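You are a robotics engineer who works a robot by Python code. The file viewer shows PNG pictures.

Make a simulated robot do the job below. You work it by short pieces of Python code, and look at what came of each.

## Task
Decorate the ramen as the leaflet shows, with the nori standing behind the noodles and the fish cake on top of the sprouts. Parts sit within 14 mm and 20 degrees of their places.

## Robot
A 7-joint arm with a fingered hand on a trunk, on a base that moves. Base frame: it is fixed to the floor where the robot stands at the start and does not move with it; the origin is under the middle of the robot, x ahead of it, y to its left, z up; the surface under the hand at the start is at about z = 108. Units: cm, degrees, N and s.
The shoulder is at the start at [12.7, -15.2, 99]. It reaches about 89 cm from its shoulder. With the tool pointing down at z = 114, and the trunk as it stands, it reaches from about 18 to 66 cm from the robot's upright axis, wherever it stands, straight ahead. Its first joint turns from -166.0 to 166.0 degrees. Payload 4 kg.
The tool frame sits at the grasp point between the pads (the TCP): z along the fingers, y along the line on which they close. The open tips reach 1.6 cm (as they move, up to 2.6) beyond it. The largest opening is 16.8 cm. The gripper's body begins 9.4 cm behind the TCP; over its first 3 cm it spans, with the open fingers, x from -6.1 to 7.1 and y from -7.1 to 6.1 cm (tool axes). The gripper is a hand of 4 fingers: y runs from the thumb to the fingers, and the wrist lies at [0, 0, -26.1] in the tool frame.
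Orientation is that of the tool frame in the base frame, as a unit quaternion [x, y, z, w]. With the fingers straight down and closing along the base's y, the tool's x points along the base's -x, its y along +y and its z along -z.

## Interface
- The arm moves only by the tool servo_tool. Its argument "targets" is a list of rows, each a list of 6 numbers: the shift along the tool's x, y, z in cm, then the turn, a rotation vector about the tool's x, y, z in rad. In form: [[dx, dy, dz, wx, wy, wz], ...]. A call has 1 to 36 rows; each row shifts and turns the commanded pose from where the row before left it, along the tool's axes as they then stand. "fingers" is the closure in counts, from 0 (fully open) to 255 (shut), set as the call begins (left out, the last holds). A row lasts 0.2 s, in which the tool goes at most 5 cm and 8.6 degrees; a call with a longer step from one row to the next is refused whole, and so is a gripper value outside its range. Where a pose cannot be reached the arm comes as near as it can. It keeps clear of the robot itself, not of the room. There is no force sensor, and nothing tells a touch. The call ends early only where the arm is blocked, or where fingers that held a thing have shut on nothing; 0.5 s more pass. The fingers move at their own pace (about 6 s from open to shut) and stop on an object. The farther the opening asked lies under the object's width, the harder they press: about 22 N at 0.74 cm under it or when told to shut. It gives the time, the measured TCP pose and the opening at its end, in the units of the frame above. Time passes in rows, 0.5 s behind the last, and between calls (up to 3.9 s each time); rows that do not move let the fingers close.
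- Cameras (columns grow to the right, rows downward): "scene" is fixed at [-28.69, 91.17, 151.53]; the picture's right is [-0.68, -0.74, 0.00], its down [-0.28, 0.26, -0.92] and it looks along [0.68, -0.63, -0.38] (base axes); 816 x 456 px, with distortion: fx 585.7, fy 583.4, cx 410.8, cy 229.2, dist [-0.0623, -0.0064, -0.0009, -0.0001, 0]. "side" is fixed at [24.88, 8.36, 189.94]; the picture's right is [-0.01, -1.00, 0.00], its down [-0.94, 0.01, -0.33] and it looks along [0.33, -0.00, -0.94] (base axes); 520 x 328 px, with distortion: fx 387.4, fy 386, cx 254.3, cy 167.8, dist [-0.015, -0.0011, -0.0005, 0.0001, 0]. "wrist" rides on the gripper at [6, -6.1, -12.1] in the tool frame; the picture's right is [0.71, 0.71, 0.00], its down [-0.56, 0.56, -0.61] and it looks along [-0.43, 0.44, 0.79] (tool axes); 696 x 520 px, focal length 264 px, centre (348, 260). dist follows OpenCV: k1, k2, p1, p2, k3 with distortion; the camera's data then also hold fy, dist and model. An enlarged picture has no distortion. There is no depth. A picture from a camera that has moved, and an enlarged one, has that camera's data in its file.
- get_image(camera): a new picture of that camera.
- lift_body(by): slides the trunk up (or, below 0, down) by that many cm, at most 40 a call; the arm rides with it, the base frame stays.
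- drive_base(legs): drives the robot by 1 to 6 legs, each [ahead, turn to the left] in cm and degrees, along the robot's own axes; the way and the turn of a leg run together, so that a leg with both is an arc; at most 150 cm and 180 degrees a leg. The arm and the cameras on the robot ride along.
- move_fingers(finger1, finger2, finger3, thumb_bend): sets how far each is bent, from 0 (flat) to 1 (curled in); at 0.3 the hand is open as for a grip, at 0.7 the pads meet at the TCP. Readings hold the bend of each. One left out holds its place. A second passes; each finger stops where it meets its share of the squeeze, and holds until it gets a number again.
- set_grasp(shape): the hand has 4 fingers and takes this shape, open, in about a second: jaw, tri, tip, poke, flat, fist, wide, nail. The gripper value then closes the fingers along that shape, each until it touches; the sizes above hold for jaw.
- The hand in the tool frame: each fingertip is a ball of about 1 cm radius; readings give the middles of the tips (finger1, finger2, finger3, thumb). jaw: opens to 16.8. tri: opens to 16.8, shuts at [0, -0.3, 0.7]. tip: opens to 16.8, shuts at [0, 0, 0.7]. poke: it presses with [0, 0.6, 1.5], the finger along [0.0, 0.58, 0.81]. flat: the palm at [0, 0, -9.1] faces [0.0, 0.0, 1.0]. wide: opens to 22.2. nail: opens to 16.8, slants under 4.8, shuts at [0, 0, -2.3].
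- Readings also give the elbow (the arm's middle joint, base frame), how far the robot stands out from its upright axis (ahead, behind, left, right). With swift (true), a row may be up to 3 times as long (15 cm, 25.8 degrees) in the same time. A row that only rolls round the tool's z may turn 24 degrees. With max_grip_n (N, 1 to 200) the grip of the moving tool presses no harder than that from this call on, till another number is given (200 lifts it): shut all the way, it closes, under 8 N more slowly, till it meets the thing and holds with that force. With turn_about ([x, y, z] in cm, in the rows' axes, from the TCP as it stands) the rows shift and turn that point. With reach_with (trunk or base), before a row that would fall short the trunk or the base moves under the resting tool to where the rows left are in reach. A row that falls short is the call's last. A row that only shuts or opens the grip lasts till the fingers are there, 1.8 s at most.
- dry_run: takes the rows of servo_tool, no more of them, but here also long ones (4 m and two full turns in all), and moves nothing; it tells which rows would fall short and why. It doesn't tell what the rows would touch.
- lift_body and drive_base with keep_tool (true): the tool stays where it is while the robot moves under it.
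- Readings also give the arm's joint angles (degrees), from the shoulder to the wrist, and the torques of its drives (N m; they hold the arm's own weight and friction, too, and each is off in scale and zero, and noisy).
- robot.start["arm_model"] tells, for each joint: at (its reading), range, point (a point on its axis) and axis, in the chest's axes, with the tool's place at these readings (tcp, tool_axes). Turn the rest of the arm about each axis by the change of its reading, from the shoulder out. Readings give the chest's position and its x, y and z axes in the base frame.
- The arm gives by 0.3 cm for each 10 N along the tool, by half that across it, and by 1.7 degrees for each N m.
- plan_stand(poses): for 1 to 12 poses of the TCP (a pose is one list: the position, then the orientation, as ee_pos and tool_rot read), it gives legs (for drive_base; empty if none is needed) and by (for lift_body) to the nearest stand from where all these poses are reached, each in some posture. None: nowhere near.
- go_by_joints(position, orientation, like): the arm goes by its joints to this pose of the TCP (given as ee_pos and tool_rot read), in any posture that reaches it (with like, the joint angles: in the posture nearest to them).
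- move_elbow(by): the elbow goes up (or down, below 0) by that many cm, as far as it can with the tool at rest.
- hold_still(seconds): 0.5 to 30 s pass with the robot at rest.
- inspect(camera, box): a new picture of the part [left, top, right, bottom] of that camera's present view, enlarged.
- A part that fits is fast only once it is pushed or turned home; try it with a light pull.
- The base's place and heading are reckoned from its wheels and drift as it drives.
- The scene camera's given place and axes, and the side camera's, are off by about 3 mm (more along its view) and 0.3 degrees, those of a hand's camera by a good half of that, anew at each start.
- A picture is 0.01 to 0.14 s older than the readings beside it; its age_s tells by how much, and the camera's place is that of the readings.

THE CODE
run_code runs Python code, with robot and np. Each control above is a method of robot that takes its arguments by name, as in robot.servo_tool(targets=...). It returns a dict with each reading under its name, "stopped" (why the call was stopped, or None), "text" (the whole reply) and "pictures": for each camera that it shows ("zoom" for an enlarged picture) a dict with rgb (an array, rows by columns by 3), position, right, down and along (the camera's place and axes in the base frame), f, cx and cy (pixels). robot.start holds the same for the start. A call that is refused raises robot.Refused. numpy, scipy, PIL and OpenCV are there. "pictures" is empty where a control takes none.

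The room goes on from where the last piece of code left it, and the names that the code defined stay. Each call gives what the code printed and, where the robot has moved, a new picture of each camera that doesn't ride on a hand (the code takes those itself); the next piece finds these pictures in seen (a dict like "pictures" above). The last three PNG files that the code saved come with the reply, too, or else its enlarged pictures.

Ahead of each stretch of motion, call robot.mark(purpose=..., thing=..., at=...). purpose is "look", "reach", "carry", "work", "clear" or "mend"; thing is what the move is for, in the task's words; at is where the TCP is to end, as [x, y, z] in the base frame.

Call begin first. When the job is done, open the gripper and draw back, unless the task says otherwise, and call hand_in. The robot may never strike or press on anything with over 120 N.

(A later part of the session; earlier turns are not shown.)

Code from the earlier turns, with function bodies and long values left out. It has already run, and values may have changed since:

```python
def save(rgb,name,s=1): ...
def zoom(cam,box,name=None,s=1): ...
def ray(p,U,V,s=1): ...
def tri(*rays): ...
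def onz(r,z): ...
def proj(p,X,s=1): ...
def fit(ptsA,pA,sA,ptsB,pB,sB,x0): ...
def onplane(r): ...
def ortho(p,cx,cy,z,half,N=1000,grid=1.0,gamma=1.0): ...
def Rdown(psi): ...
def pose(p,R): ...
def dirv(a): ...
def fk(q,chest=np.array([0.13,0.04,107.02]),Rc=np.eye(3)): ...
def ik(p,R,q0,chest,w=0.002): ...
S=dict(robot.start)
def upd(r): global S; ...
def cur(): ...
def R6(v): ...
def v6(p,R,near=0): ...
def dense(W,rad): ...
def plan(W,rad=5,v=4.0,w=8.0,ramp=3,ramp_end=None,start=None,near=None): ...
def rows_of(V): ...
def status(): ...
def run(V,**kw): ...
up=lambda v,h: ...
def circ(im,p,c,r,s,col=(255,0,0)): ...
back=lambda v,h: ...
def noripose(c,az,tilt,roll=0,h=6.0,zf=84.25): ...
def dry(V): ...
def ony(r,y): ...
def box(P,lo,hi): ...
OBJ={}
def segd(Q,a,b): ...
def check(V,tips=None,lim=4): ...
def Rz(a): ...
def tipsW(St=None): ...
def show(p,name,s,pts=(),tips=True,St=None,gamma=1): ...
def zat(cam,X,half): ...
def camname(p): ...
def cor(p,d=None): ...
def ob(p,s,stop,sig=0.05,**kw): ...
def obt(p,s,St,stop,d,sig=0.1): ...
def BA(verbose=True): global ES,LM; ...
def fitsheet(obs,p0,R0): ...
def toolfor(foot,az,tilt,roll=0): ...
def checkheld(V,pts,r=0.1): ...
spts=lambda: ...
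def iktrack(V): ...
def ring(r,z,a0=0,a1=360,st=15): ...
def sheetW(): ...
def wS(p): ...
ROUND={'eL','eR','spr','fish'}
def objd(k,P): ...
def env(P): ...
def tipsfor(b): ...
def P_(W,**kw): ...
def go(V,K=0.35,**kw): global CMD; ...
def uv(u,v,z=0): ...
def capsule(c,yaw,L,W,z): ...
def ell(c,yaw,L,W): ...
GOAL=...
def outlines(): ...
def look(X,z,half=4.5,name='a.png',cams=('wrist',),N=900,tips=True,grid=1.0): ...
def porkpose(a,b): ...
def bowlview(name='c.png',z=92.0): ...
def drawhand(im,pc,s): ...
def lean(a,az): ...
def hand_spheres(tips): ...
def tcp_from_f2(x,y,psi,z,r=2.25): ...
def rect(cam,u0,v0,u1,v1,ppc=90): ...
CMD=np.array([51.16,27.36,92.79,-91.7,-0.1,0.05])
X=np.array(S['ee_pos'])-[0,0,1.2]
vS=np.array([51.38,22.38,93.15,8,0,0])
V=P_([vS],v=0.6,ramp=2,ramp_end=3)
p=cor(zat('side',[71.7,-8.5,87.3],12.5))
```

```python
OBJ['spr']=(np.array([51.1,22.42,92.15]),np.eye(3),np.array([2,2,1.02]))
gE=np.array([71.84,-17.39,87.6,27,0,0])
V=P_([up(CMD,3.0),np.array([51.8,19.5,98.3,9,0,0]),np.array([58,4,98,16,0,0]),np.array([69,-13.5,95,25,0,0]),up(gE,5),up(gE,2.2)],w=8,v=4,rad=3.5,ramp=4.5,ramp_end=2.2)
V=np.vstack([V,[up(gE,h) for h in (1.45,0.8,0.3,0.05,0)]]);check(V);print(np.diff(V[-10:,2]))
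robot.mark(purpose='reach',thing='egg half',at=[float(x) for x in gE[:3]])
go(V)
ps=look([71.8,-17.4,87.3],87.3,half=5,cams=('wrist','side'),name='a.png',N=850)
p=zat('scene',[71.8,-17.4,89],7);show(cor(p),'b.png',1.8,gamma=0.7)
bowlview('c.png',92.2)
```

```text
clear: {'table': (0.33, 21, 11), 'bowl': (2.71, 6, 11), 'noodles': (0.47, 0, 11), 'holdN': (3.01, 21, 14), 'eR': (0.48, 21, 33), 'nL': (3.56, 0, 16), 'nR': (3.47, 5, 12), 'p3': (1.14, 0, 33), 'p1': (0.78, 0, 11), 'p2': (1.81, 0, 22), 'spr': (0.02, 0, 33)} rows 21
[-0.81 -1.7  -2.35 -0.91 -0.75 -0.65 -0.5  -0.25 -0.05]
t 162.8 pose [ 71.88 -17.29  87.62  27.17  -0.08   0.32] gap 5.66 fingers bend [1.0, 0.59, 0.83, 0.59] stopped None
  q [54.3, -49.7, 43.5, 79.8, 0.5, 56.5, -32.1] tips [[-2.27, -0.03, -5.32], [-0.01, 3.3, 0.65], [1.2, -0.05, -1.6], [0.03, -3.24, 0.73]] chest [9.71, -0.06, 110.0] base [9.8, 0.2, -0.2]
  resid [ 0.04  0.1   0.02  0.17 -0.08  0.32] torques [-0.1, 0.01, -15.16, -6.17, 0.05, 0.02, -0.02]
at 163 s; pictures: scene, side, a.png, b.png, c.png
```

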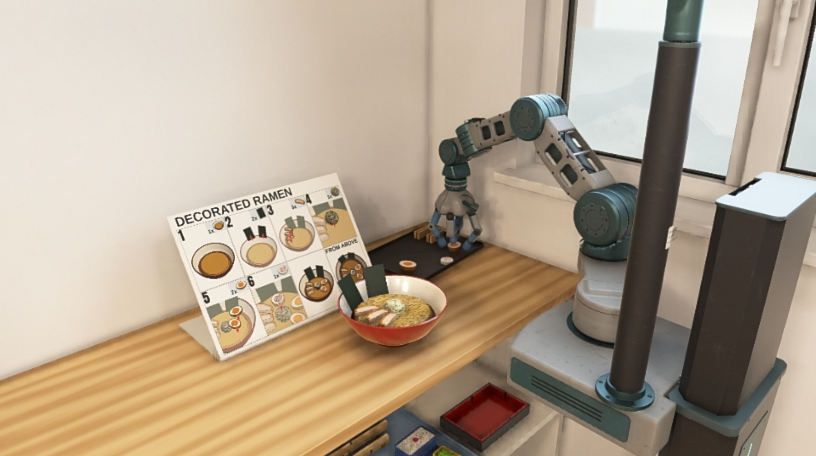

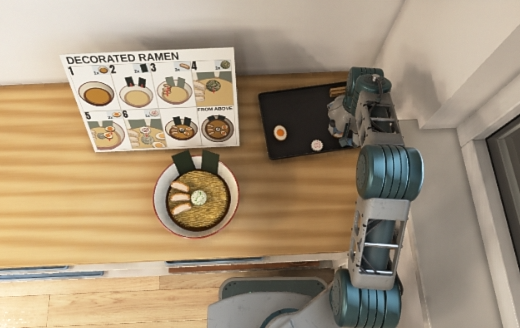

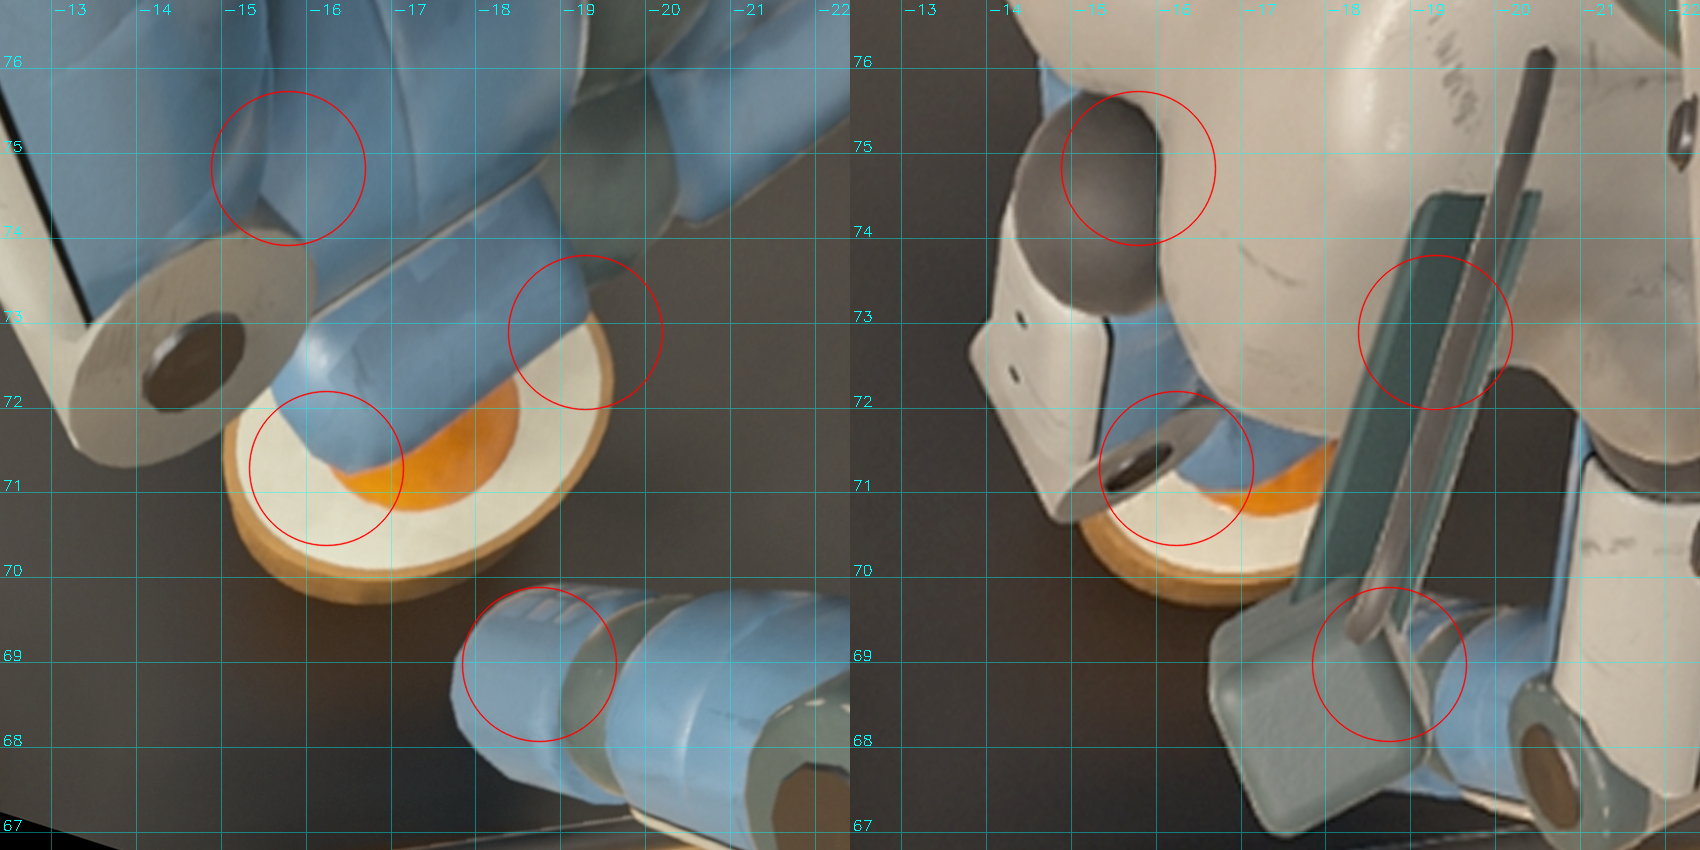

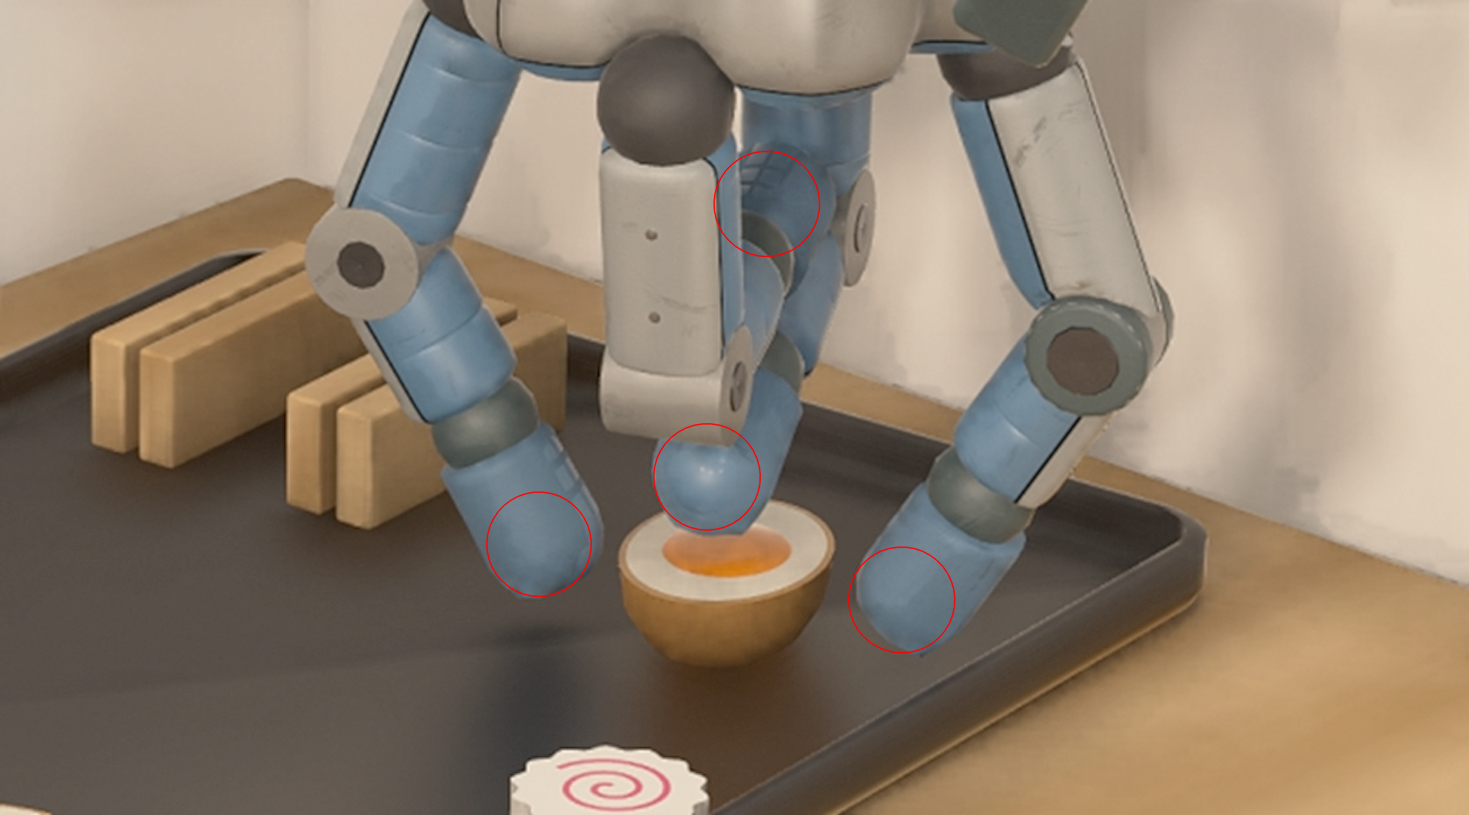

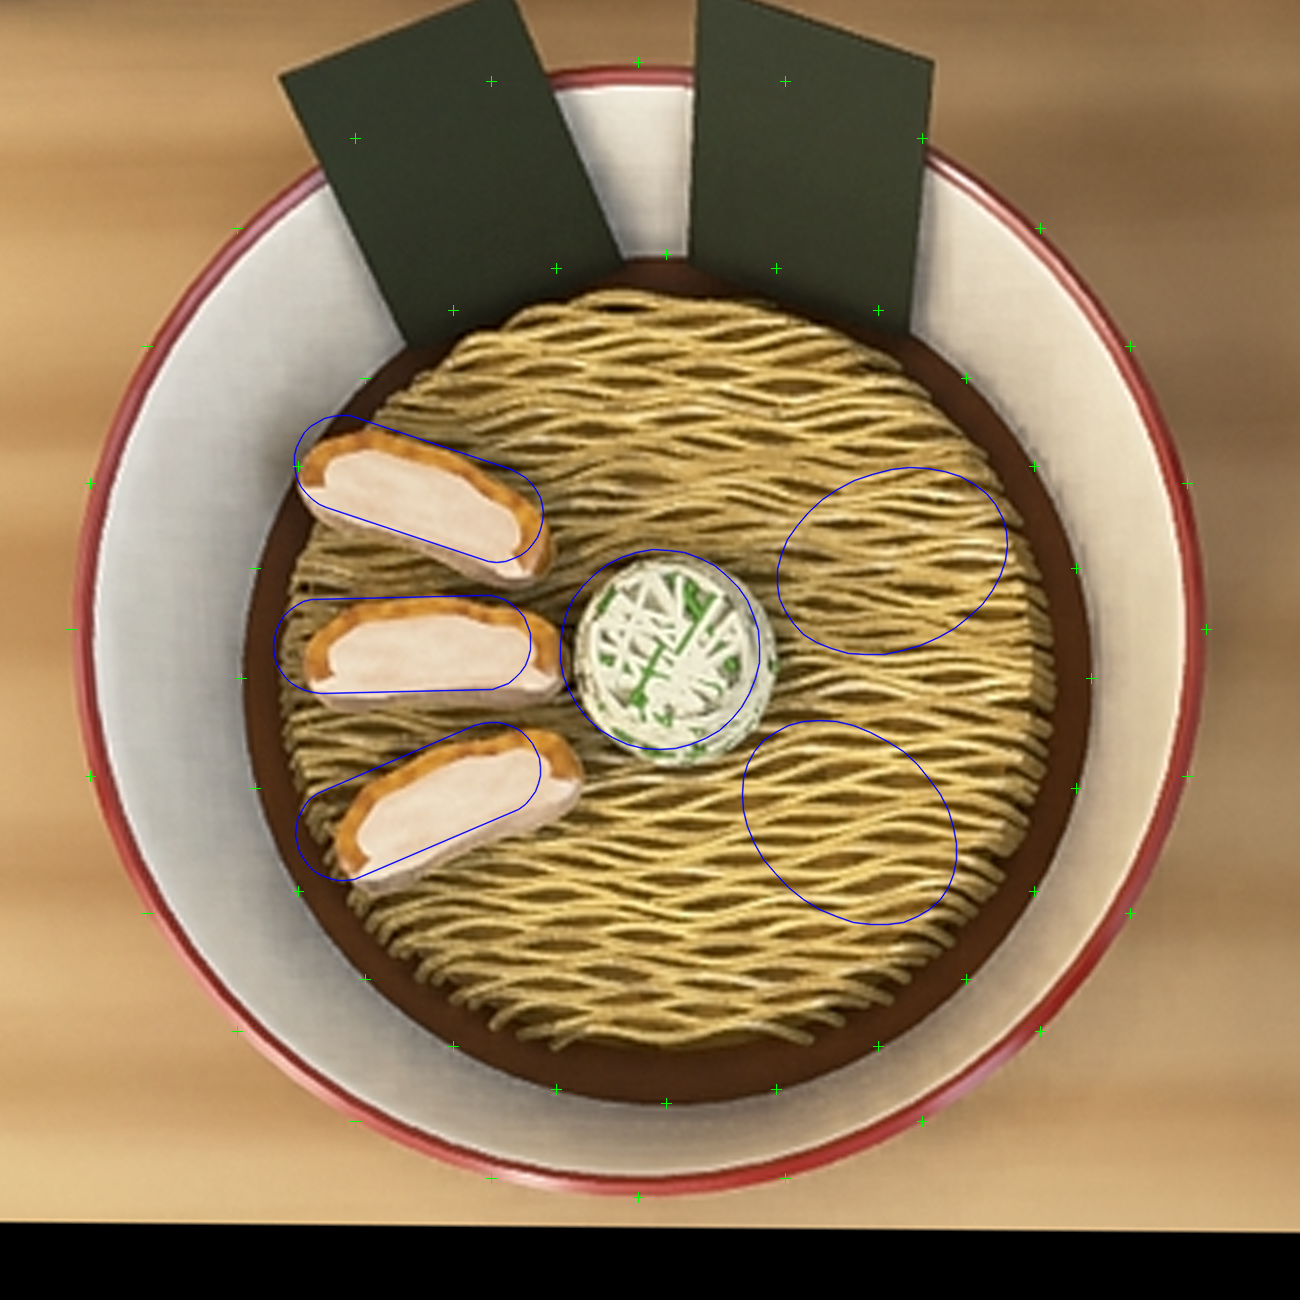

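```python
upd(robot.move_fingers(finger2=0.645,thumb_bend=0.634));status()
upd(robot.hold_still(seconds=0.7));status();print(S['joint torques'])
ps=look([71.8,-17.4,87.3],87.3,half=5,cams=('wrist','side'),name='a.png',N=850)
p=zat('scene',[71.8,-17.4,89],7);show(cor(p),'b.png',1.8,gamma=0.7)
```

```text
t 164.1 pose [ 71.89 -17.3   87.63  27.17  -0.08   0.32] gap 5.38 fingers bend [1.0, 0.62, 0.83, 0.63] stopped None
  q [54.3, -49.7, 43.5, 79.8, 0.5, 56.5, -32.1] tips [[-2.27, -0.03, -5.32], [0.0, 2.64, 0.83], [1.2, -0.05, -1.6], [-0.01, -2.56, 0.7]] chest [9.71, -0.06, 110.0] base [9.8, 0.2, -0.2]
t 164.8 pose [ 71.88 -17.3   87.62  27.17  -0.08   0.32] gap 5.3 fingers bend [1.0, 0.62, 0.83, 0.63] stopped None
  q [54.3, -49.7, 43.5, 79.8, 0.5, 56.5, -32.1] tips [[-2.27, -0.03, -5.32], [0.0, 2.64, 0.83], [1.2, -0.05, -1.6], [0.08, -2.4, 0.74]] chest [9.71, -0.06, 110.0] base [9.8, 0.2, -0.2]
[-0.39, -0.19, -15.3, -6.51, 0.06, 0.1, 0.0]
at 165 s; pictures: scene, side, a.png, b.png
```

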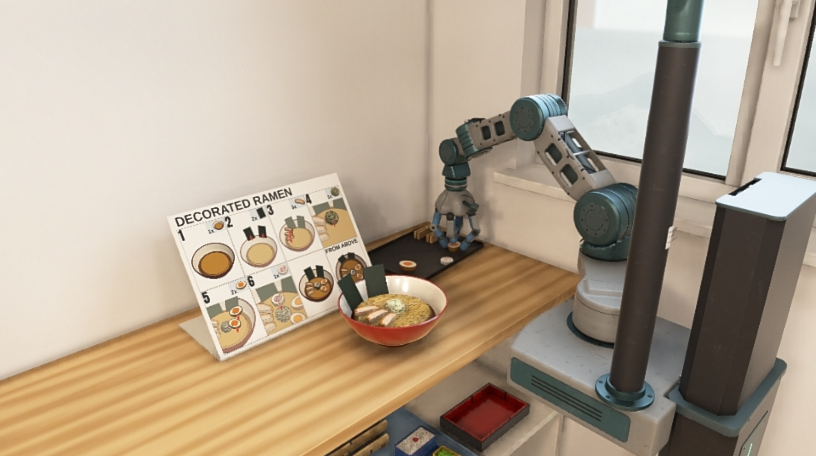

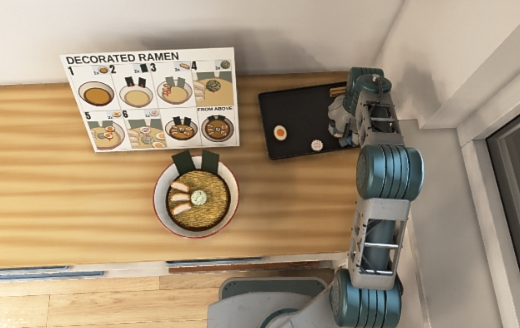

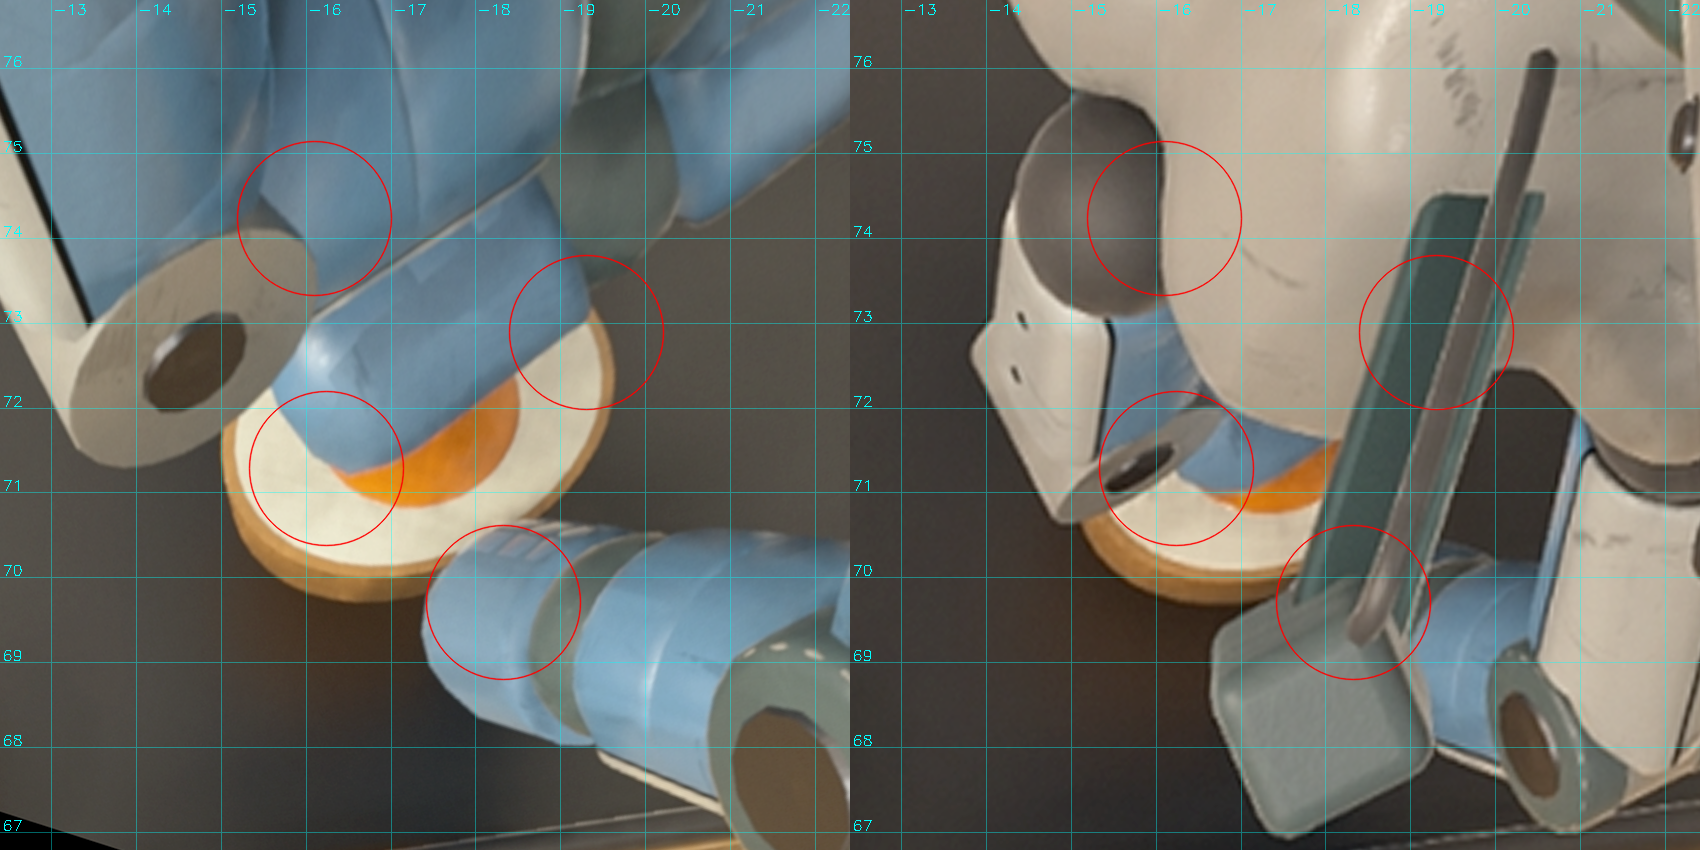

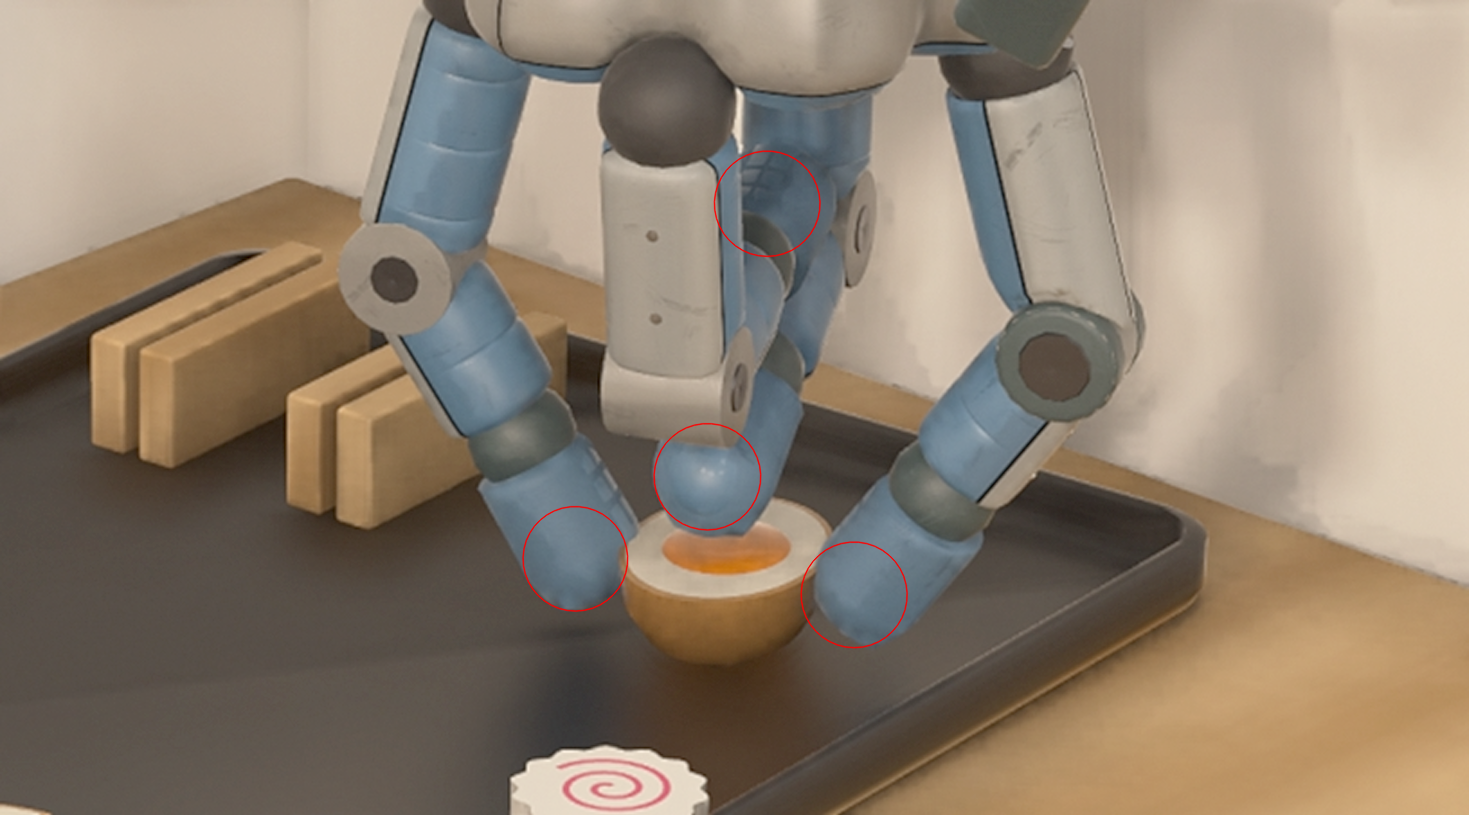

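```python
e1=uv(*GOAL['e1'][:2]);e2=uv(*GOAL['e2'][:2]);print(e1,e2)
vE1=np.array([e1[0]+0.22,e1[1]-0.02,93.22,21.8,0,0])
robot.mark(purpose='carry',thing='egg half',at=[float(x) for x in vE1[:3]])
V=np.array([up(CMD,dz) for dz in (0,0.08,0.3,0.7,1.2)]);go(V)
X=np.array(S['ee_pos'])-[0,0,0.3]
ps=look(X,X[2],half=5,cams=('wrist','side'),name='a.png',N=850)
p=zat('scene',[71.8,-17.4,89],7);show(cor(p),'b.png',1.8,gamma=0.7)
```

```text
[52.88 17.95  0.  ] [47.65 18.81  0.  ]
t 166.0 pose [ 71.87 -17.35  88.8   27.17  -0.08   0.32] gap 5.3 fingers bend [1.0, 0.62, 0.83, 0.63] stopped None
  q [54.1, -49.4, 42.2, 79.6, 0.5, 58.0, -32.2] tips [[-2.27, -0.03, -5.32], [0.0, 2.64, 0.83], [1.2, -0.05, -1.6], [0.08, -2.4, 0.74]] chest [9.7, -0.06, 110.0] base [9.8, 0.2, -0.2]
  resid [ 0.02  0.   -0.01  0.11 -0.05  0.2 ] torques [-1.0, 0.17, -15.02, -6.66, 0.08, 0.18, -0.01]
at 166 s; pictures: scene, side, a.png, b.png
```

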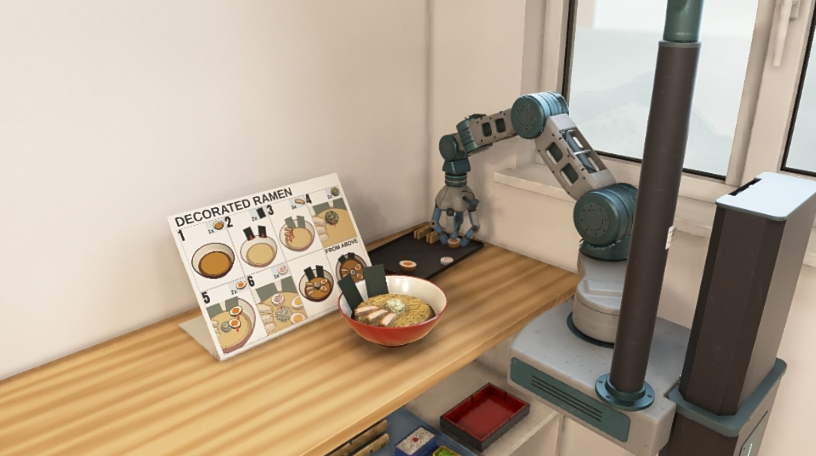

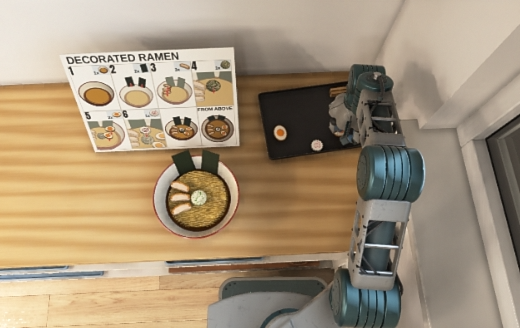

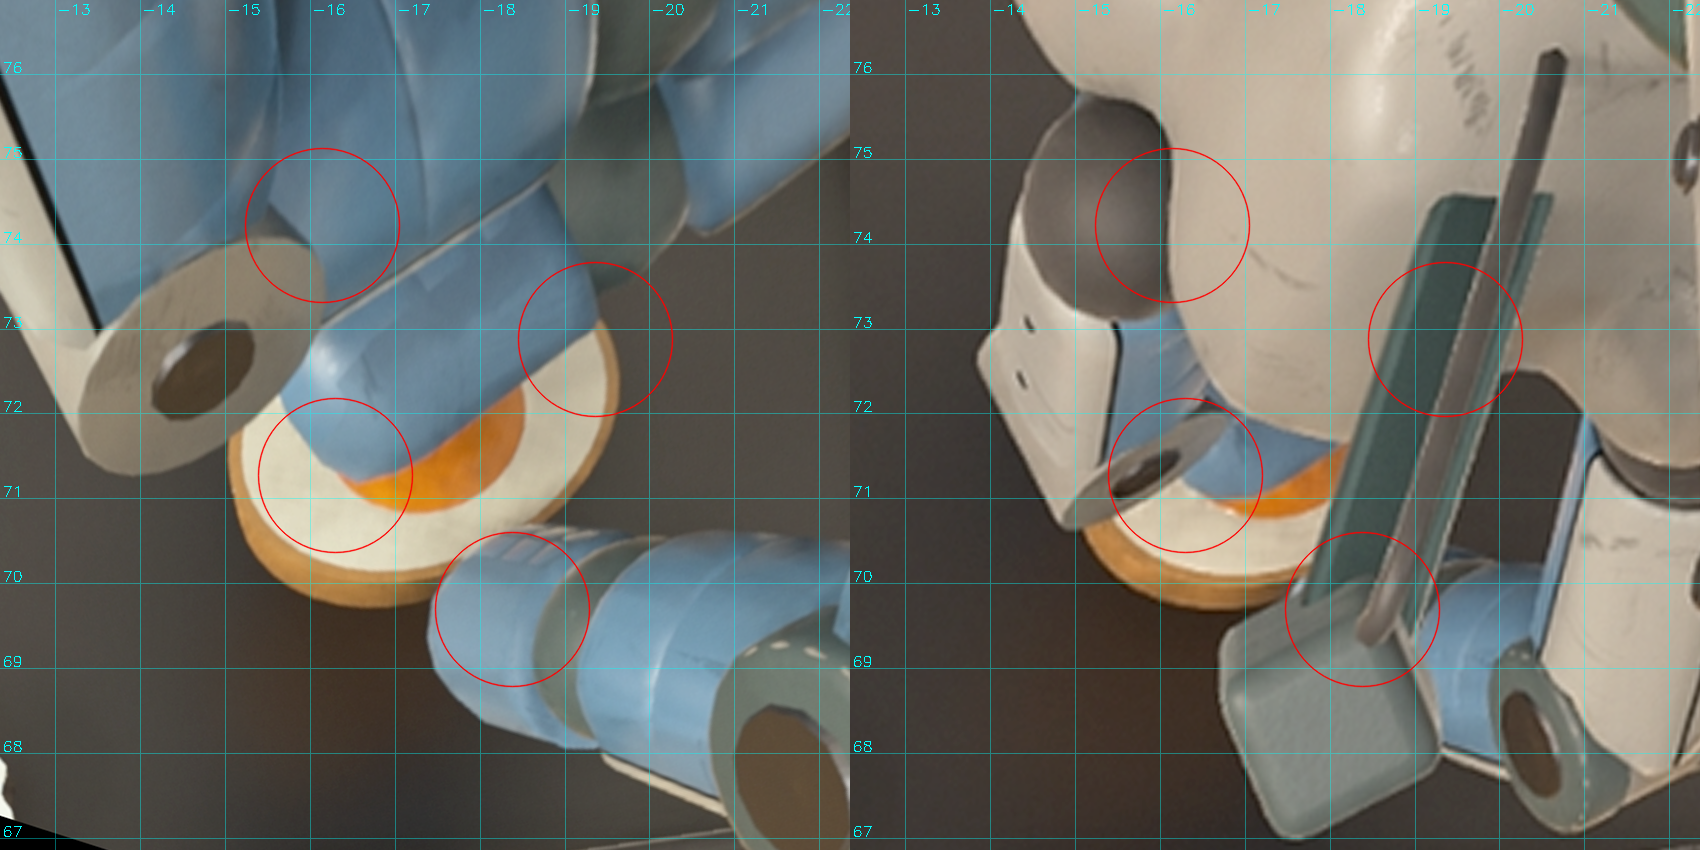

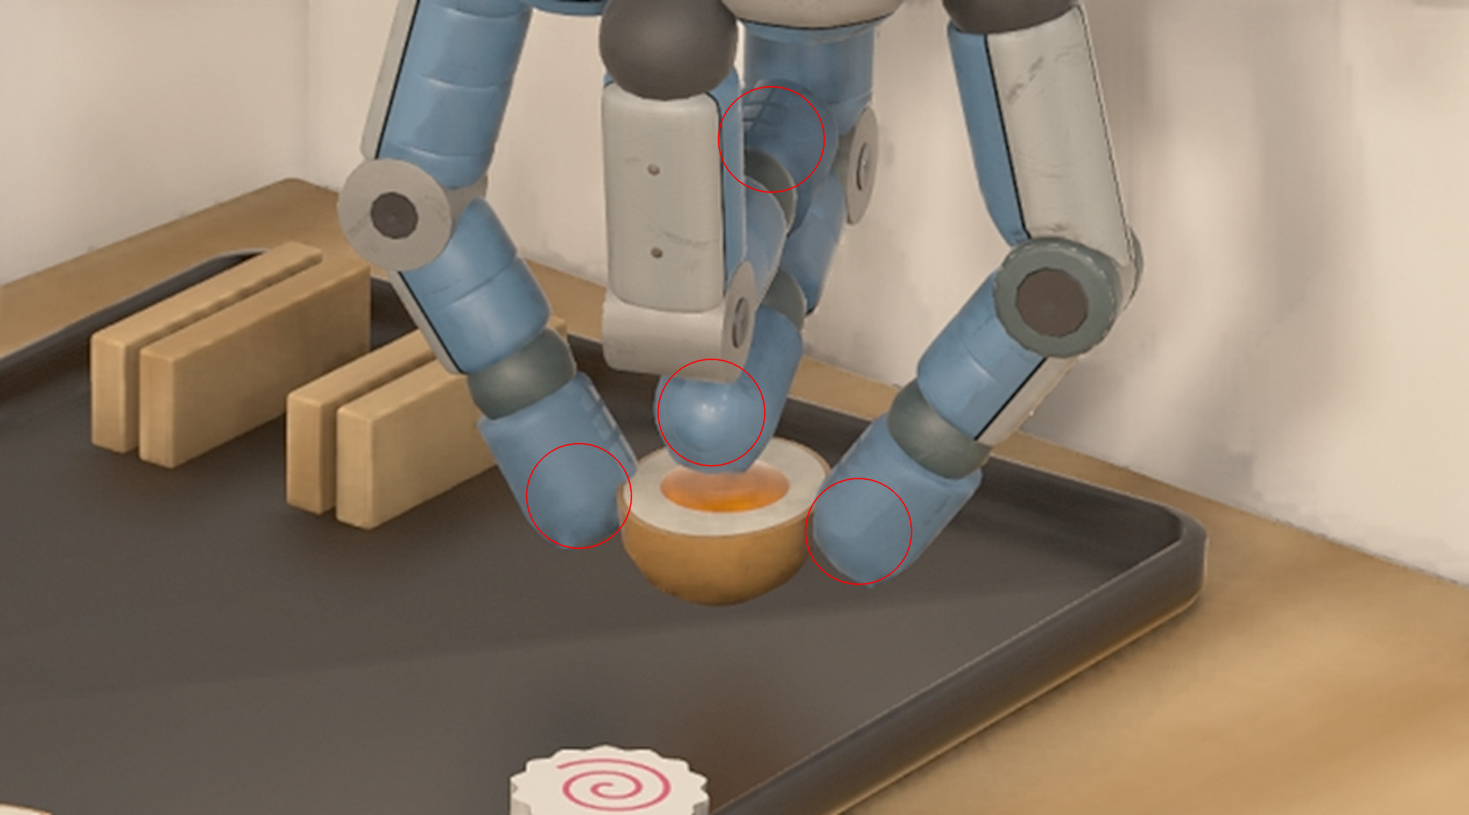

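```python
OBJ.pop('eR',None)
vE1=np.array([53.02,17.88,93.2,21.8,0,0])
V=P_([np.array([71,-16,92,27,0,0]),np.array([62,-3,98,25,0,0]),np.array([53.5,12,98.5,22,0,0]),vE1+[-0.1,-0.5,4.8,0,0,0],up(vE1,1.8)],w=6.5,v=3.3,rad=5,ramp=4,ramp_end=4)
check(V);checkheld(V,[[2.4*np.cos(a),1.8*np.sin(a)+0.1,z] for a in np.arange(0,6.3,0.5) for z in (0.3,2.05)]);check(vE1,tips=[[-2.27,0,-5.3],[0,3.3,.7],[1.2,0,-1.6],[0,-3.3,.7]],lim=3)
go(V)
X=np.array(S['ee_pos'])-[0,0,0.3]
ps=look(X,X[2],half=6,cams=('wrist','side'),name='a.png',N=850)
p=zat('scene',[52,20,94],9);show(cor(p),'b.png',1.8)
```

```text
clear: {'table': (1.45, 0, 11), 'bowl': (2.82, 14, 11), 'noodles': (2.3, 18, 11), 'holdN': (3.86, 0, 13), 'nR': (3.0, 18, 16), 'spr': (2.64, 18, 33)} rows 18
held clear {'table': (1.1, 0), 'bowl': (2.32, 18), 'noodles': (1.95, 18), 'spr': (0.44, 18)}
clear: {'bowl': (1.7, 0, 27), 'noodles': (0.63, 0, 11), 'nR': (1.88, 0, 16), 'spr': (1.41, 0, 22)} rows 0
t 169.9 pose [53.07 17.79 95.02 21.76 -0.32 -0.06] gap 5.3 fingers bend [1.0, 0.62, 0.83, 0.63] stopped None
  q [40.6, -89.8, 18.6, 104.4, 0.3, 56.7, 27.2] tips [[-2.27, -0.03, -5.32], [0.0, 2.64, 0.83], [1.2, -0.05, -1.6], [0.08, -2.4, 0.74]] chest [9.7, -0.07, 110.03] base [9.8, 0.2, -0.2]
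  resid [ 0.05 -0.09  0.02 -0.04 -0.32 -0.06] torques [-0.01, -0.07, -11.34, -6.23, -0.1, -0.03, 0.0]
at 170 s; pictures: scene, side, a.png, b.png
```

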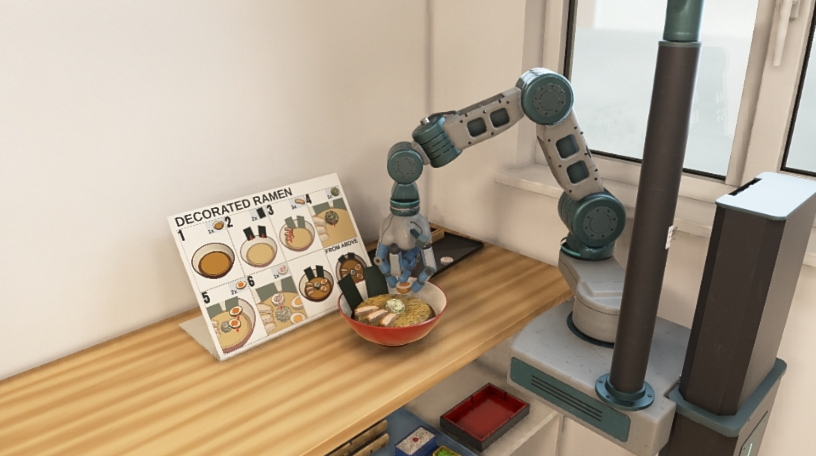

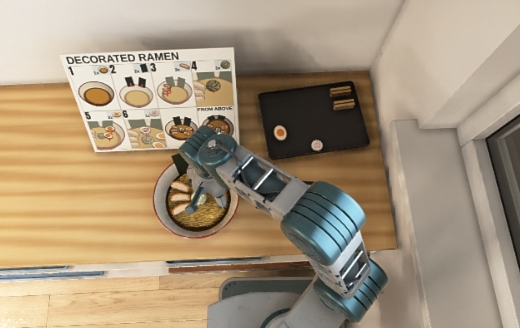

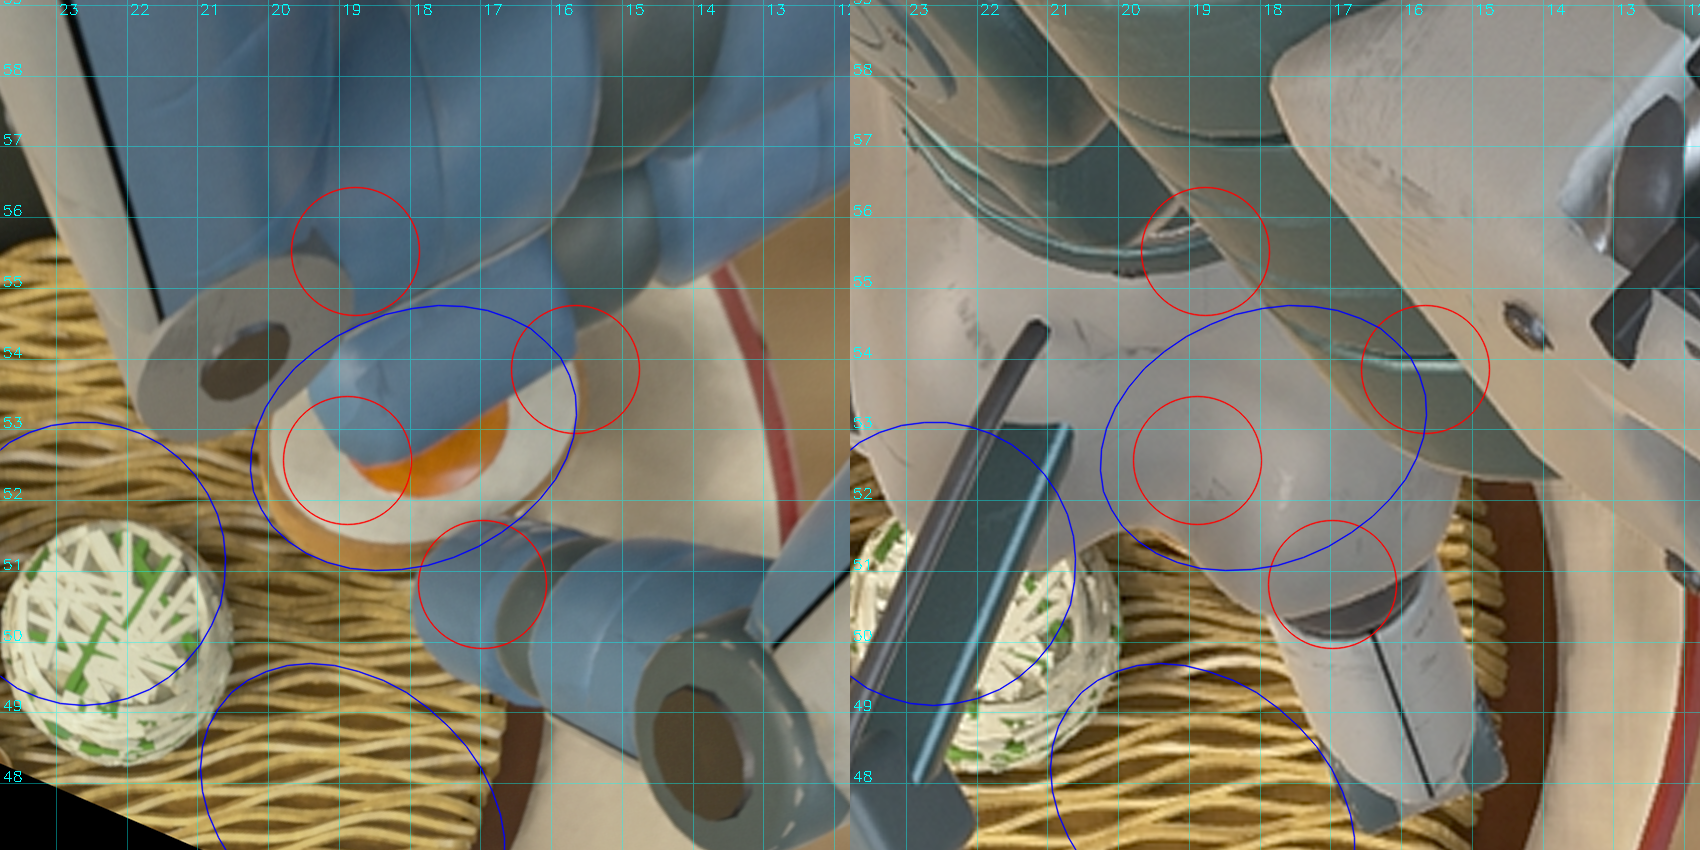

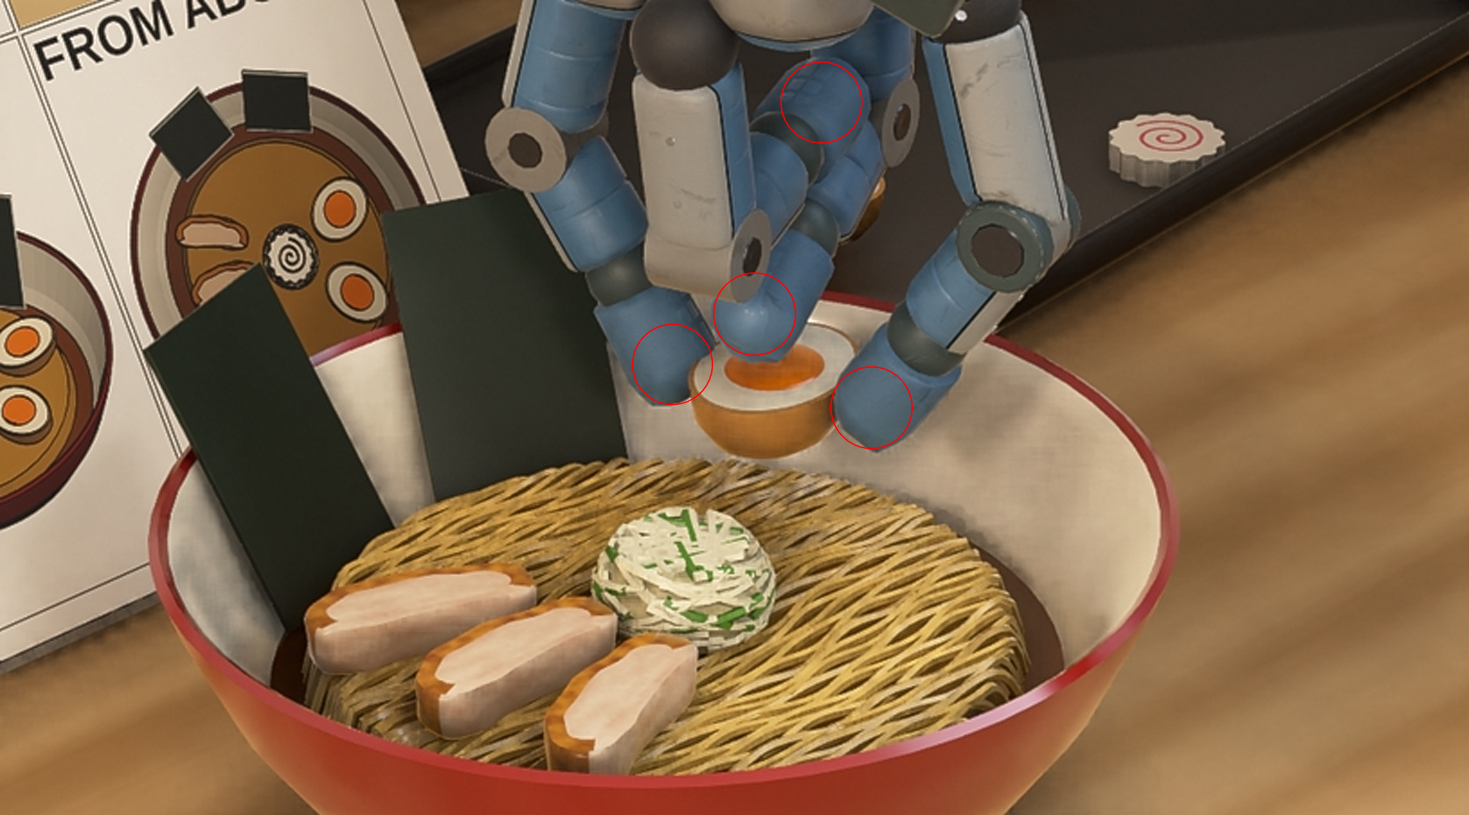

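```python
vE1=np.array([53.02,17.88,93.19,21.8,0,0])
V=P_([vE1],v=0.6,ramp=2,ramp_end=3);go(V)
robot.mark(purpose='clear',thing='egg half',at=[53.2,16.5,98.0])
upd(robot.move_fingers(finger2=0.59,thumb_bend=0.594));status();print(S['joint torques'])
p=zat('scene',[52,20,94],9);show(cor(p),'b.png',1.8)
p=cor(zat('side',[71.5,1,87],7));save(np.hstack([ortho(p,71.5,1,z,6,840,gamma=0.7,grid=1) for z in (87.31,86.4)]),'c.png')
OBJ['e1']=(np.array([53.12,17.9,92.0]),Rz(21.8),np.array([1.78,2.38,0.9]))
try: ROUND.add('e1');ROUND.add('e2')
except Exception: ROUND=set(ROUND)|{'e1','e2'}
gE=np.array([71.54,0.1,87.6,102,0,0])
V=P_([up(CMD,2.8),np.array([53.6,15.5,98.3,27,0,0]),np.array([60,4,98,62,0,0]),np.array([69.5,0.3,95,96,0,0]),up(gE,5),up(gE,2.2)],w=8,v=4,rad=3.5,ramp=4.5,ramp_end=2.2)
V=np.vstack([V,[up(gE,h) for h in (1.45,0.8,0.3,0.05,0)]]);check(V);print(np.diff(V[-10:,2]))
```

```text
t 171.3 pose [52.99 17.93 93.17 21.76 -0.32 -0.06] gap 5.3 fingers bend [1.0, 0.62, 0.83, 0.63] stopped None
  q [40.7, -90.1, 20.4, 105.8, 0.3, 53.5, 27.4] tips [[-2.27, -0.03, -5.32], [0.0, 2.64, 0.83], [1.2, -0.05, -1.6], [0.08, -2.4, 0.74]] chest [9.71, -0.05, 110.03] base [9.8, 0.2, -0.2]
  resid [-0.03  0.05 -0.02 -0.04 -0.32 -0.06] torques [-0.24, -0.44, -11.08, -5.89, -0.03, -0.01, 0.0]
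t 172.5 pose [52.98 17.92 93.17 21.76 -0.32 -0.06] gap 5.63 fingers bend [1.0, 0.59, 0.83, 0.59] stopped None
  q [40.7, -90.1, 20.4, 105.8, 0.3, 53.5, 27.4] tips [[-2.27, -0.03, -5.32], [0.03, 3.22, 0.71], [1.2, -0.05, -1.6], [-0.02, -3.29, 0.69]] chest [9.7, -0.05, 110.03] base [9.8, 0.2, -0.2]
[-0.25, -0.05, -11.29, -6.2, 0.04, 0.09, 0.01]
clear: {'table': (0.37, 20, 11), 'leaflet': (3.98, 20, 16), 'bowl': (1.7, 0, 27), 'noodles': (0.61, 0, 11), 'eL': (0.44, 20, 11), 'nR': (1.92, 0, 16), 'spr': (1.38, 0, 22), 'e1': (0.37, 1, 11)} rows 20
[-0.84 -1.91 -2.54 -0.88 -0.75 -0.65 -0.5  -0.25 -0.05]
at 173 s; pictures: scene, side, b.png, c.png
```

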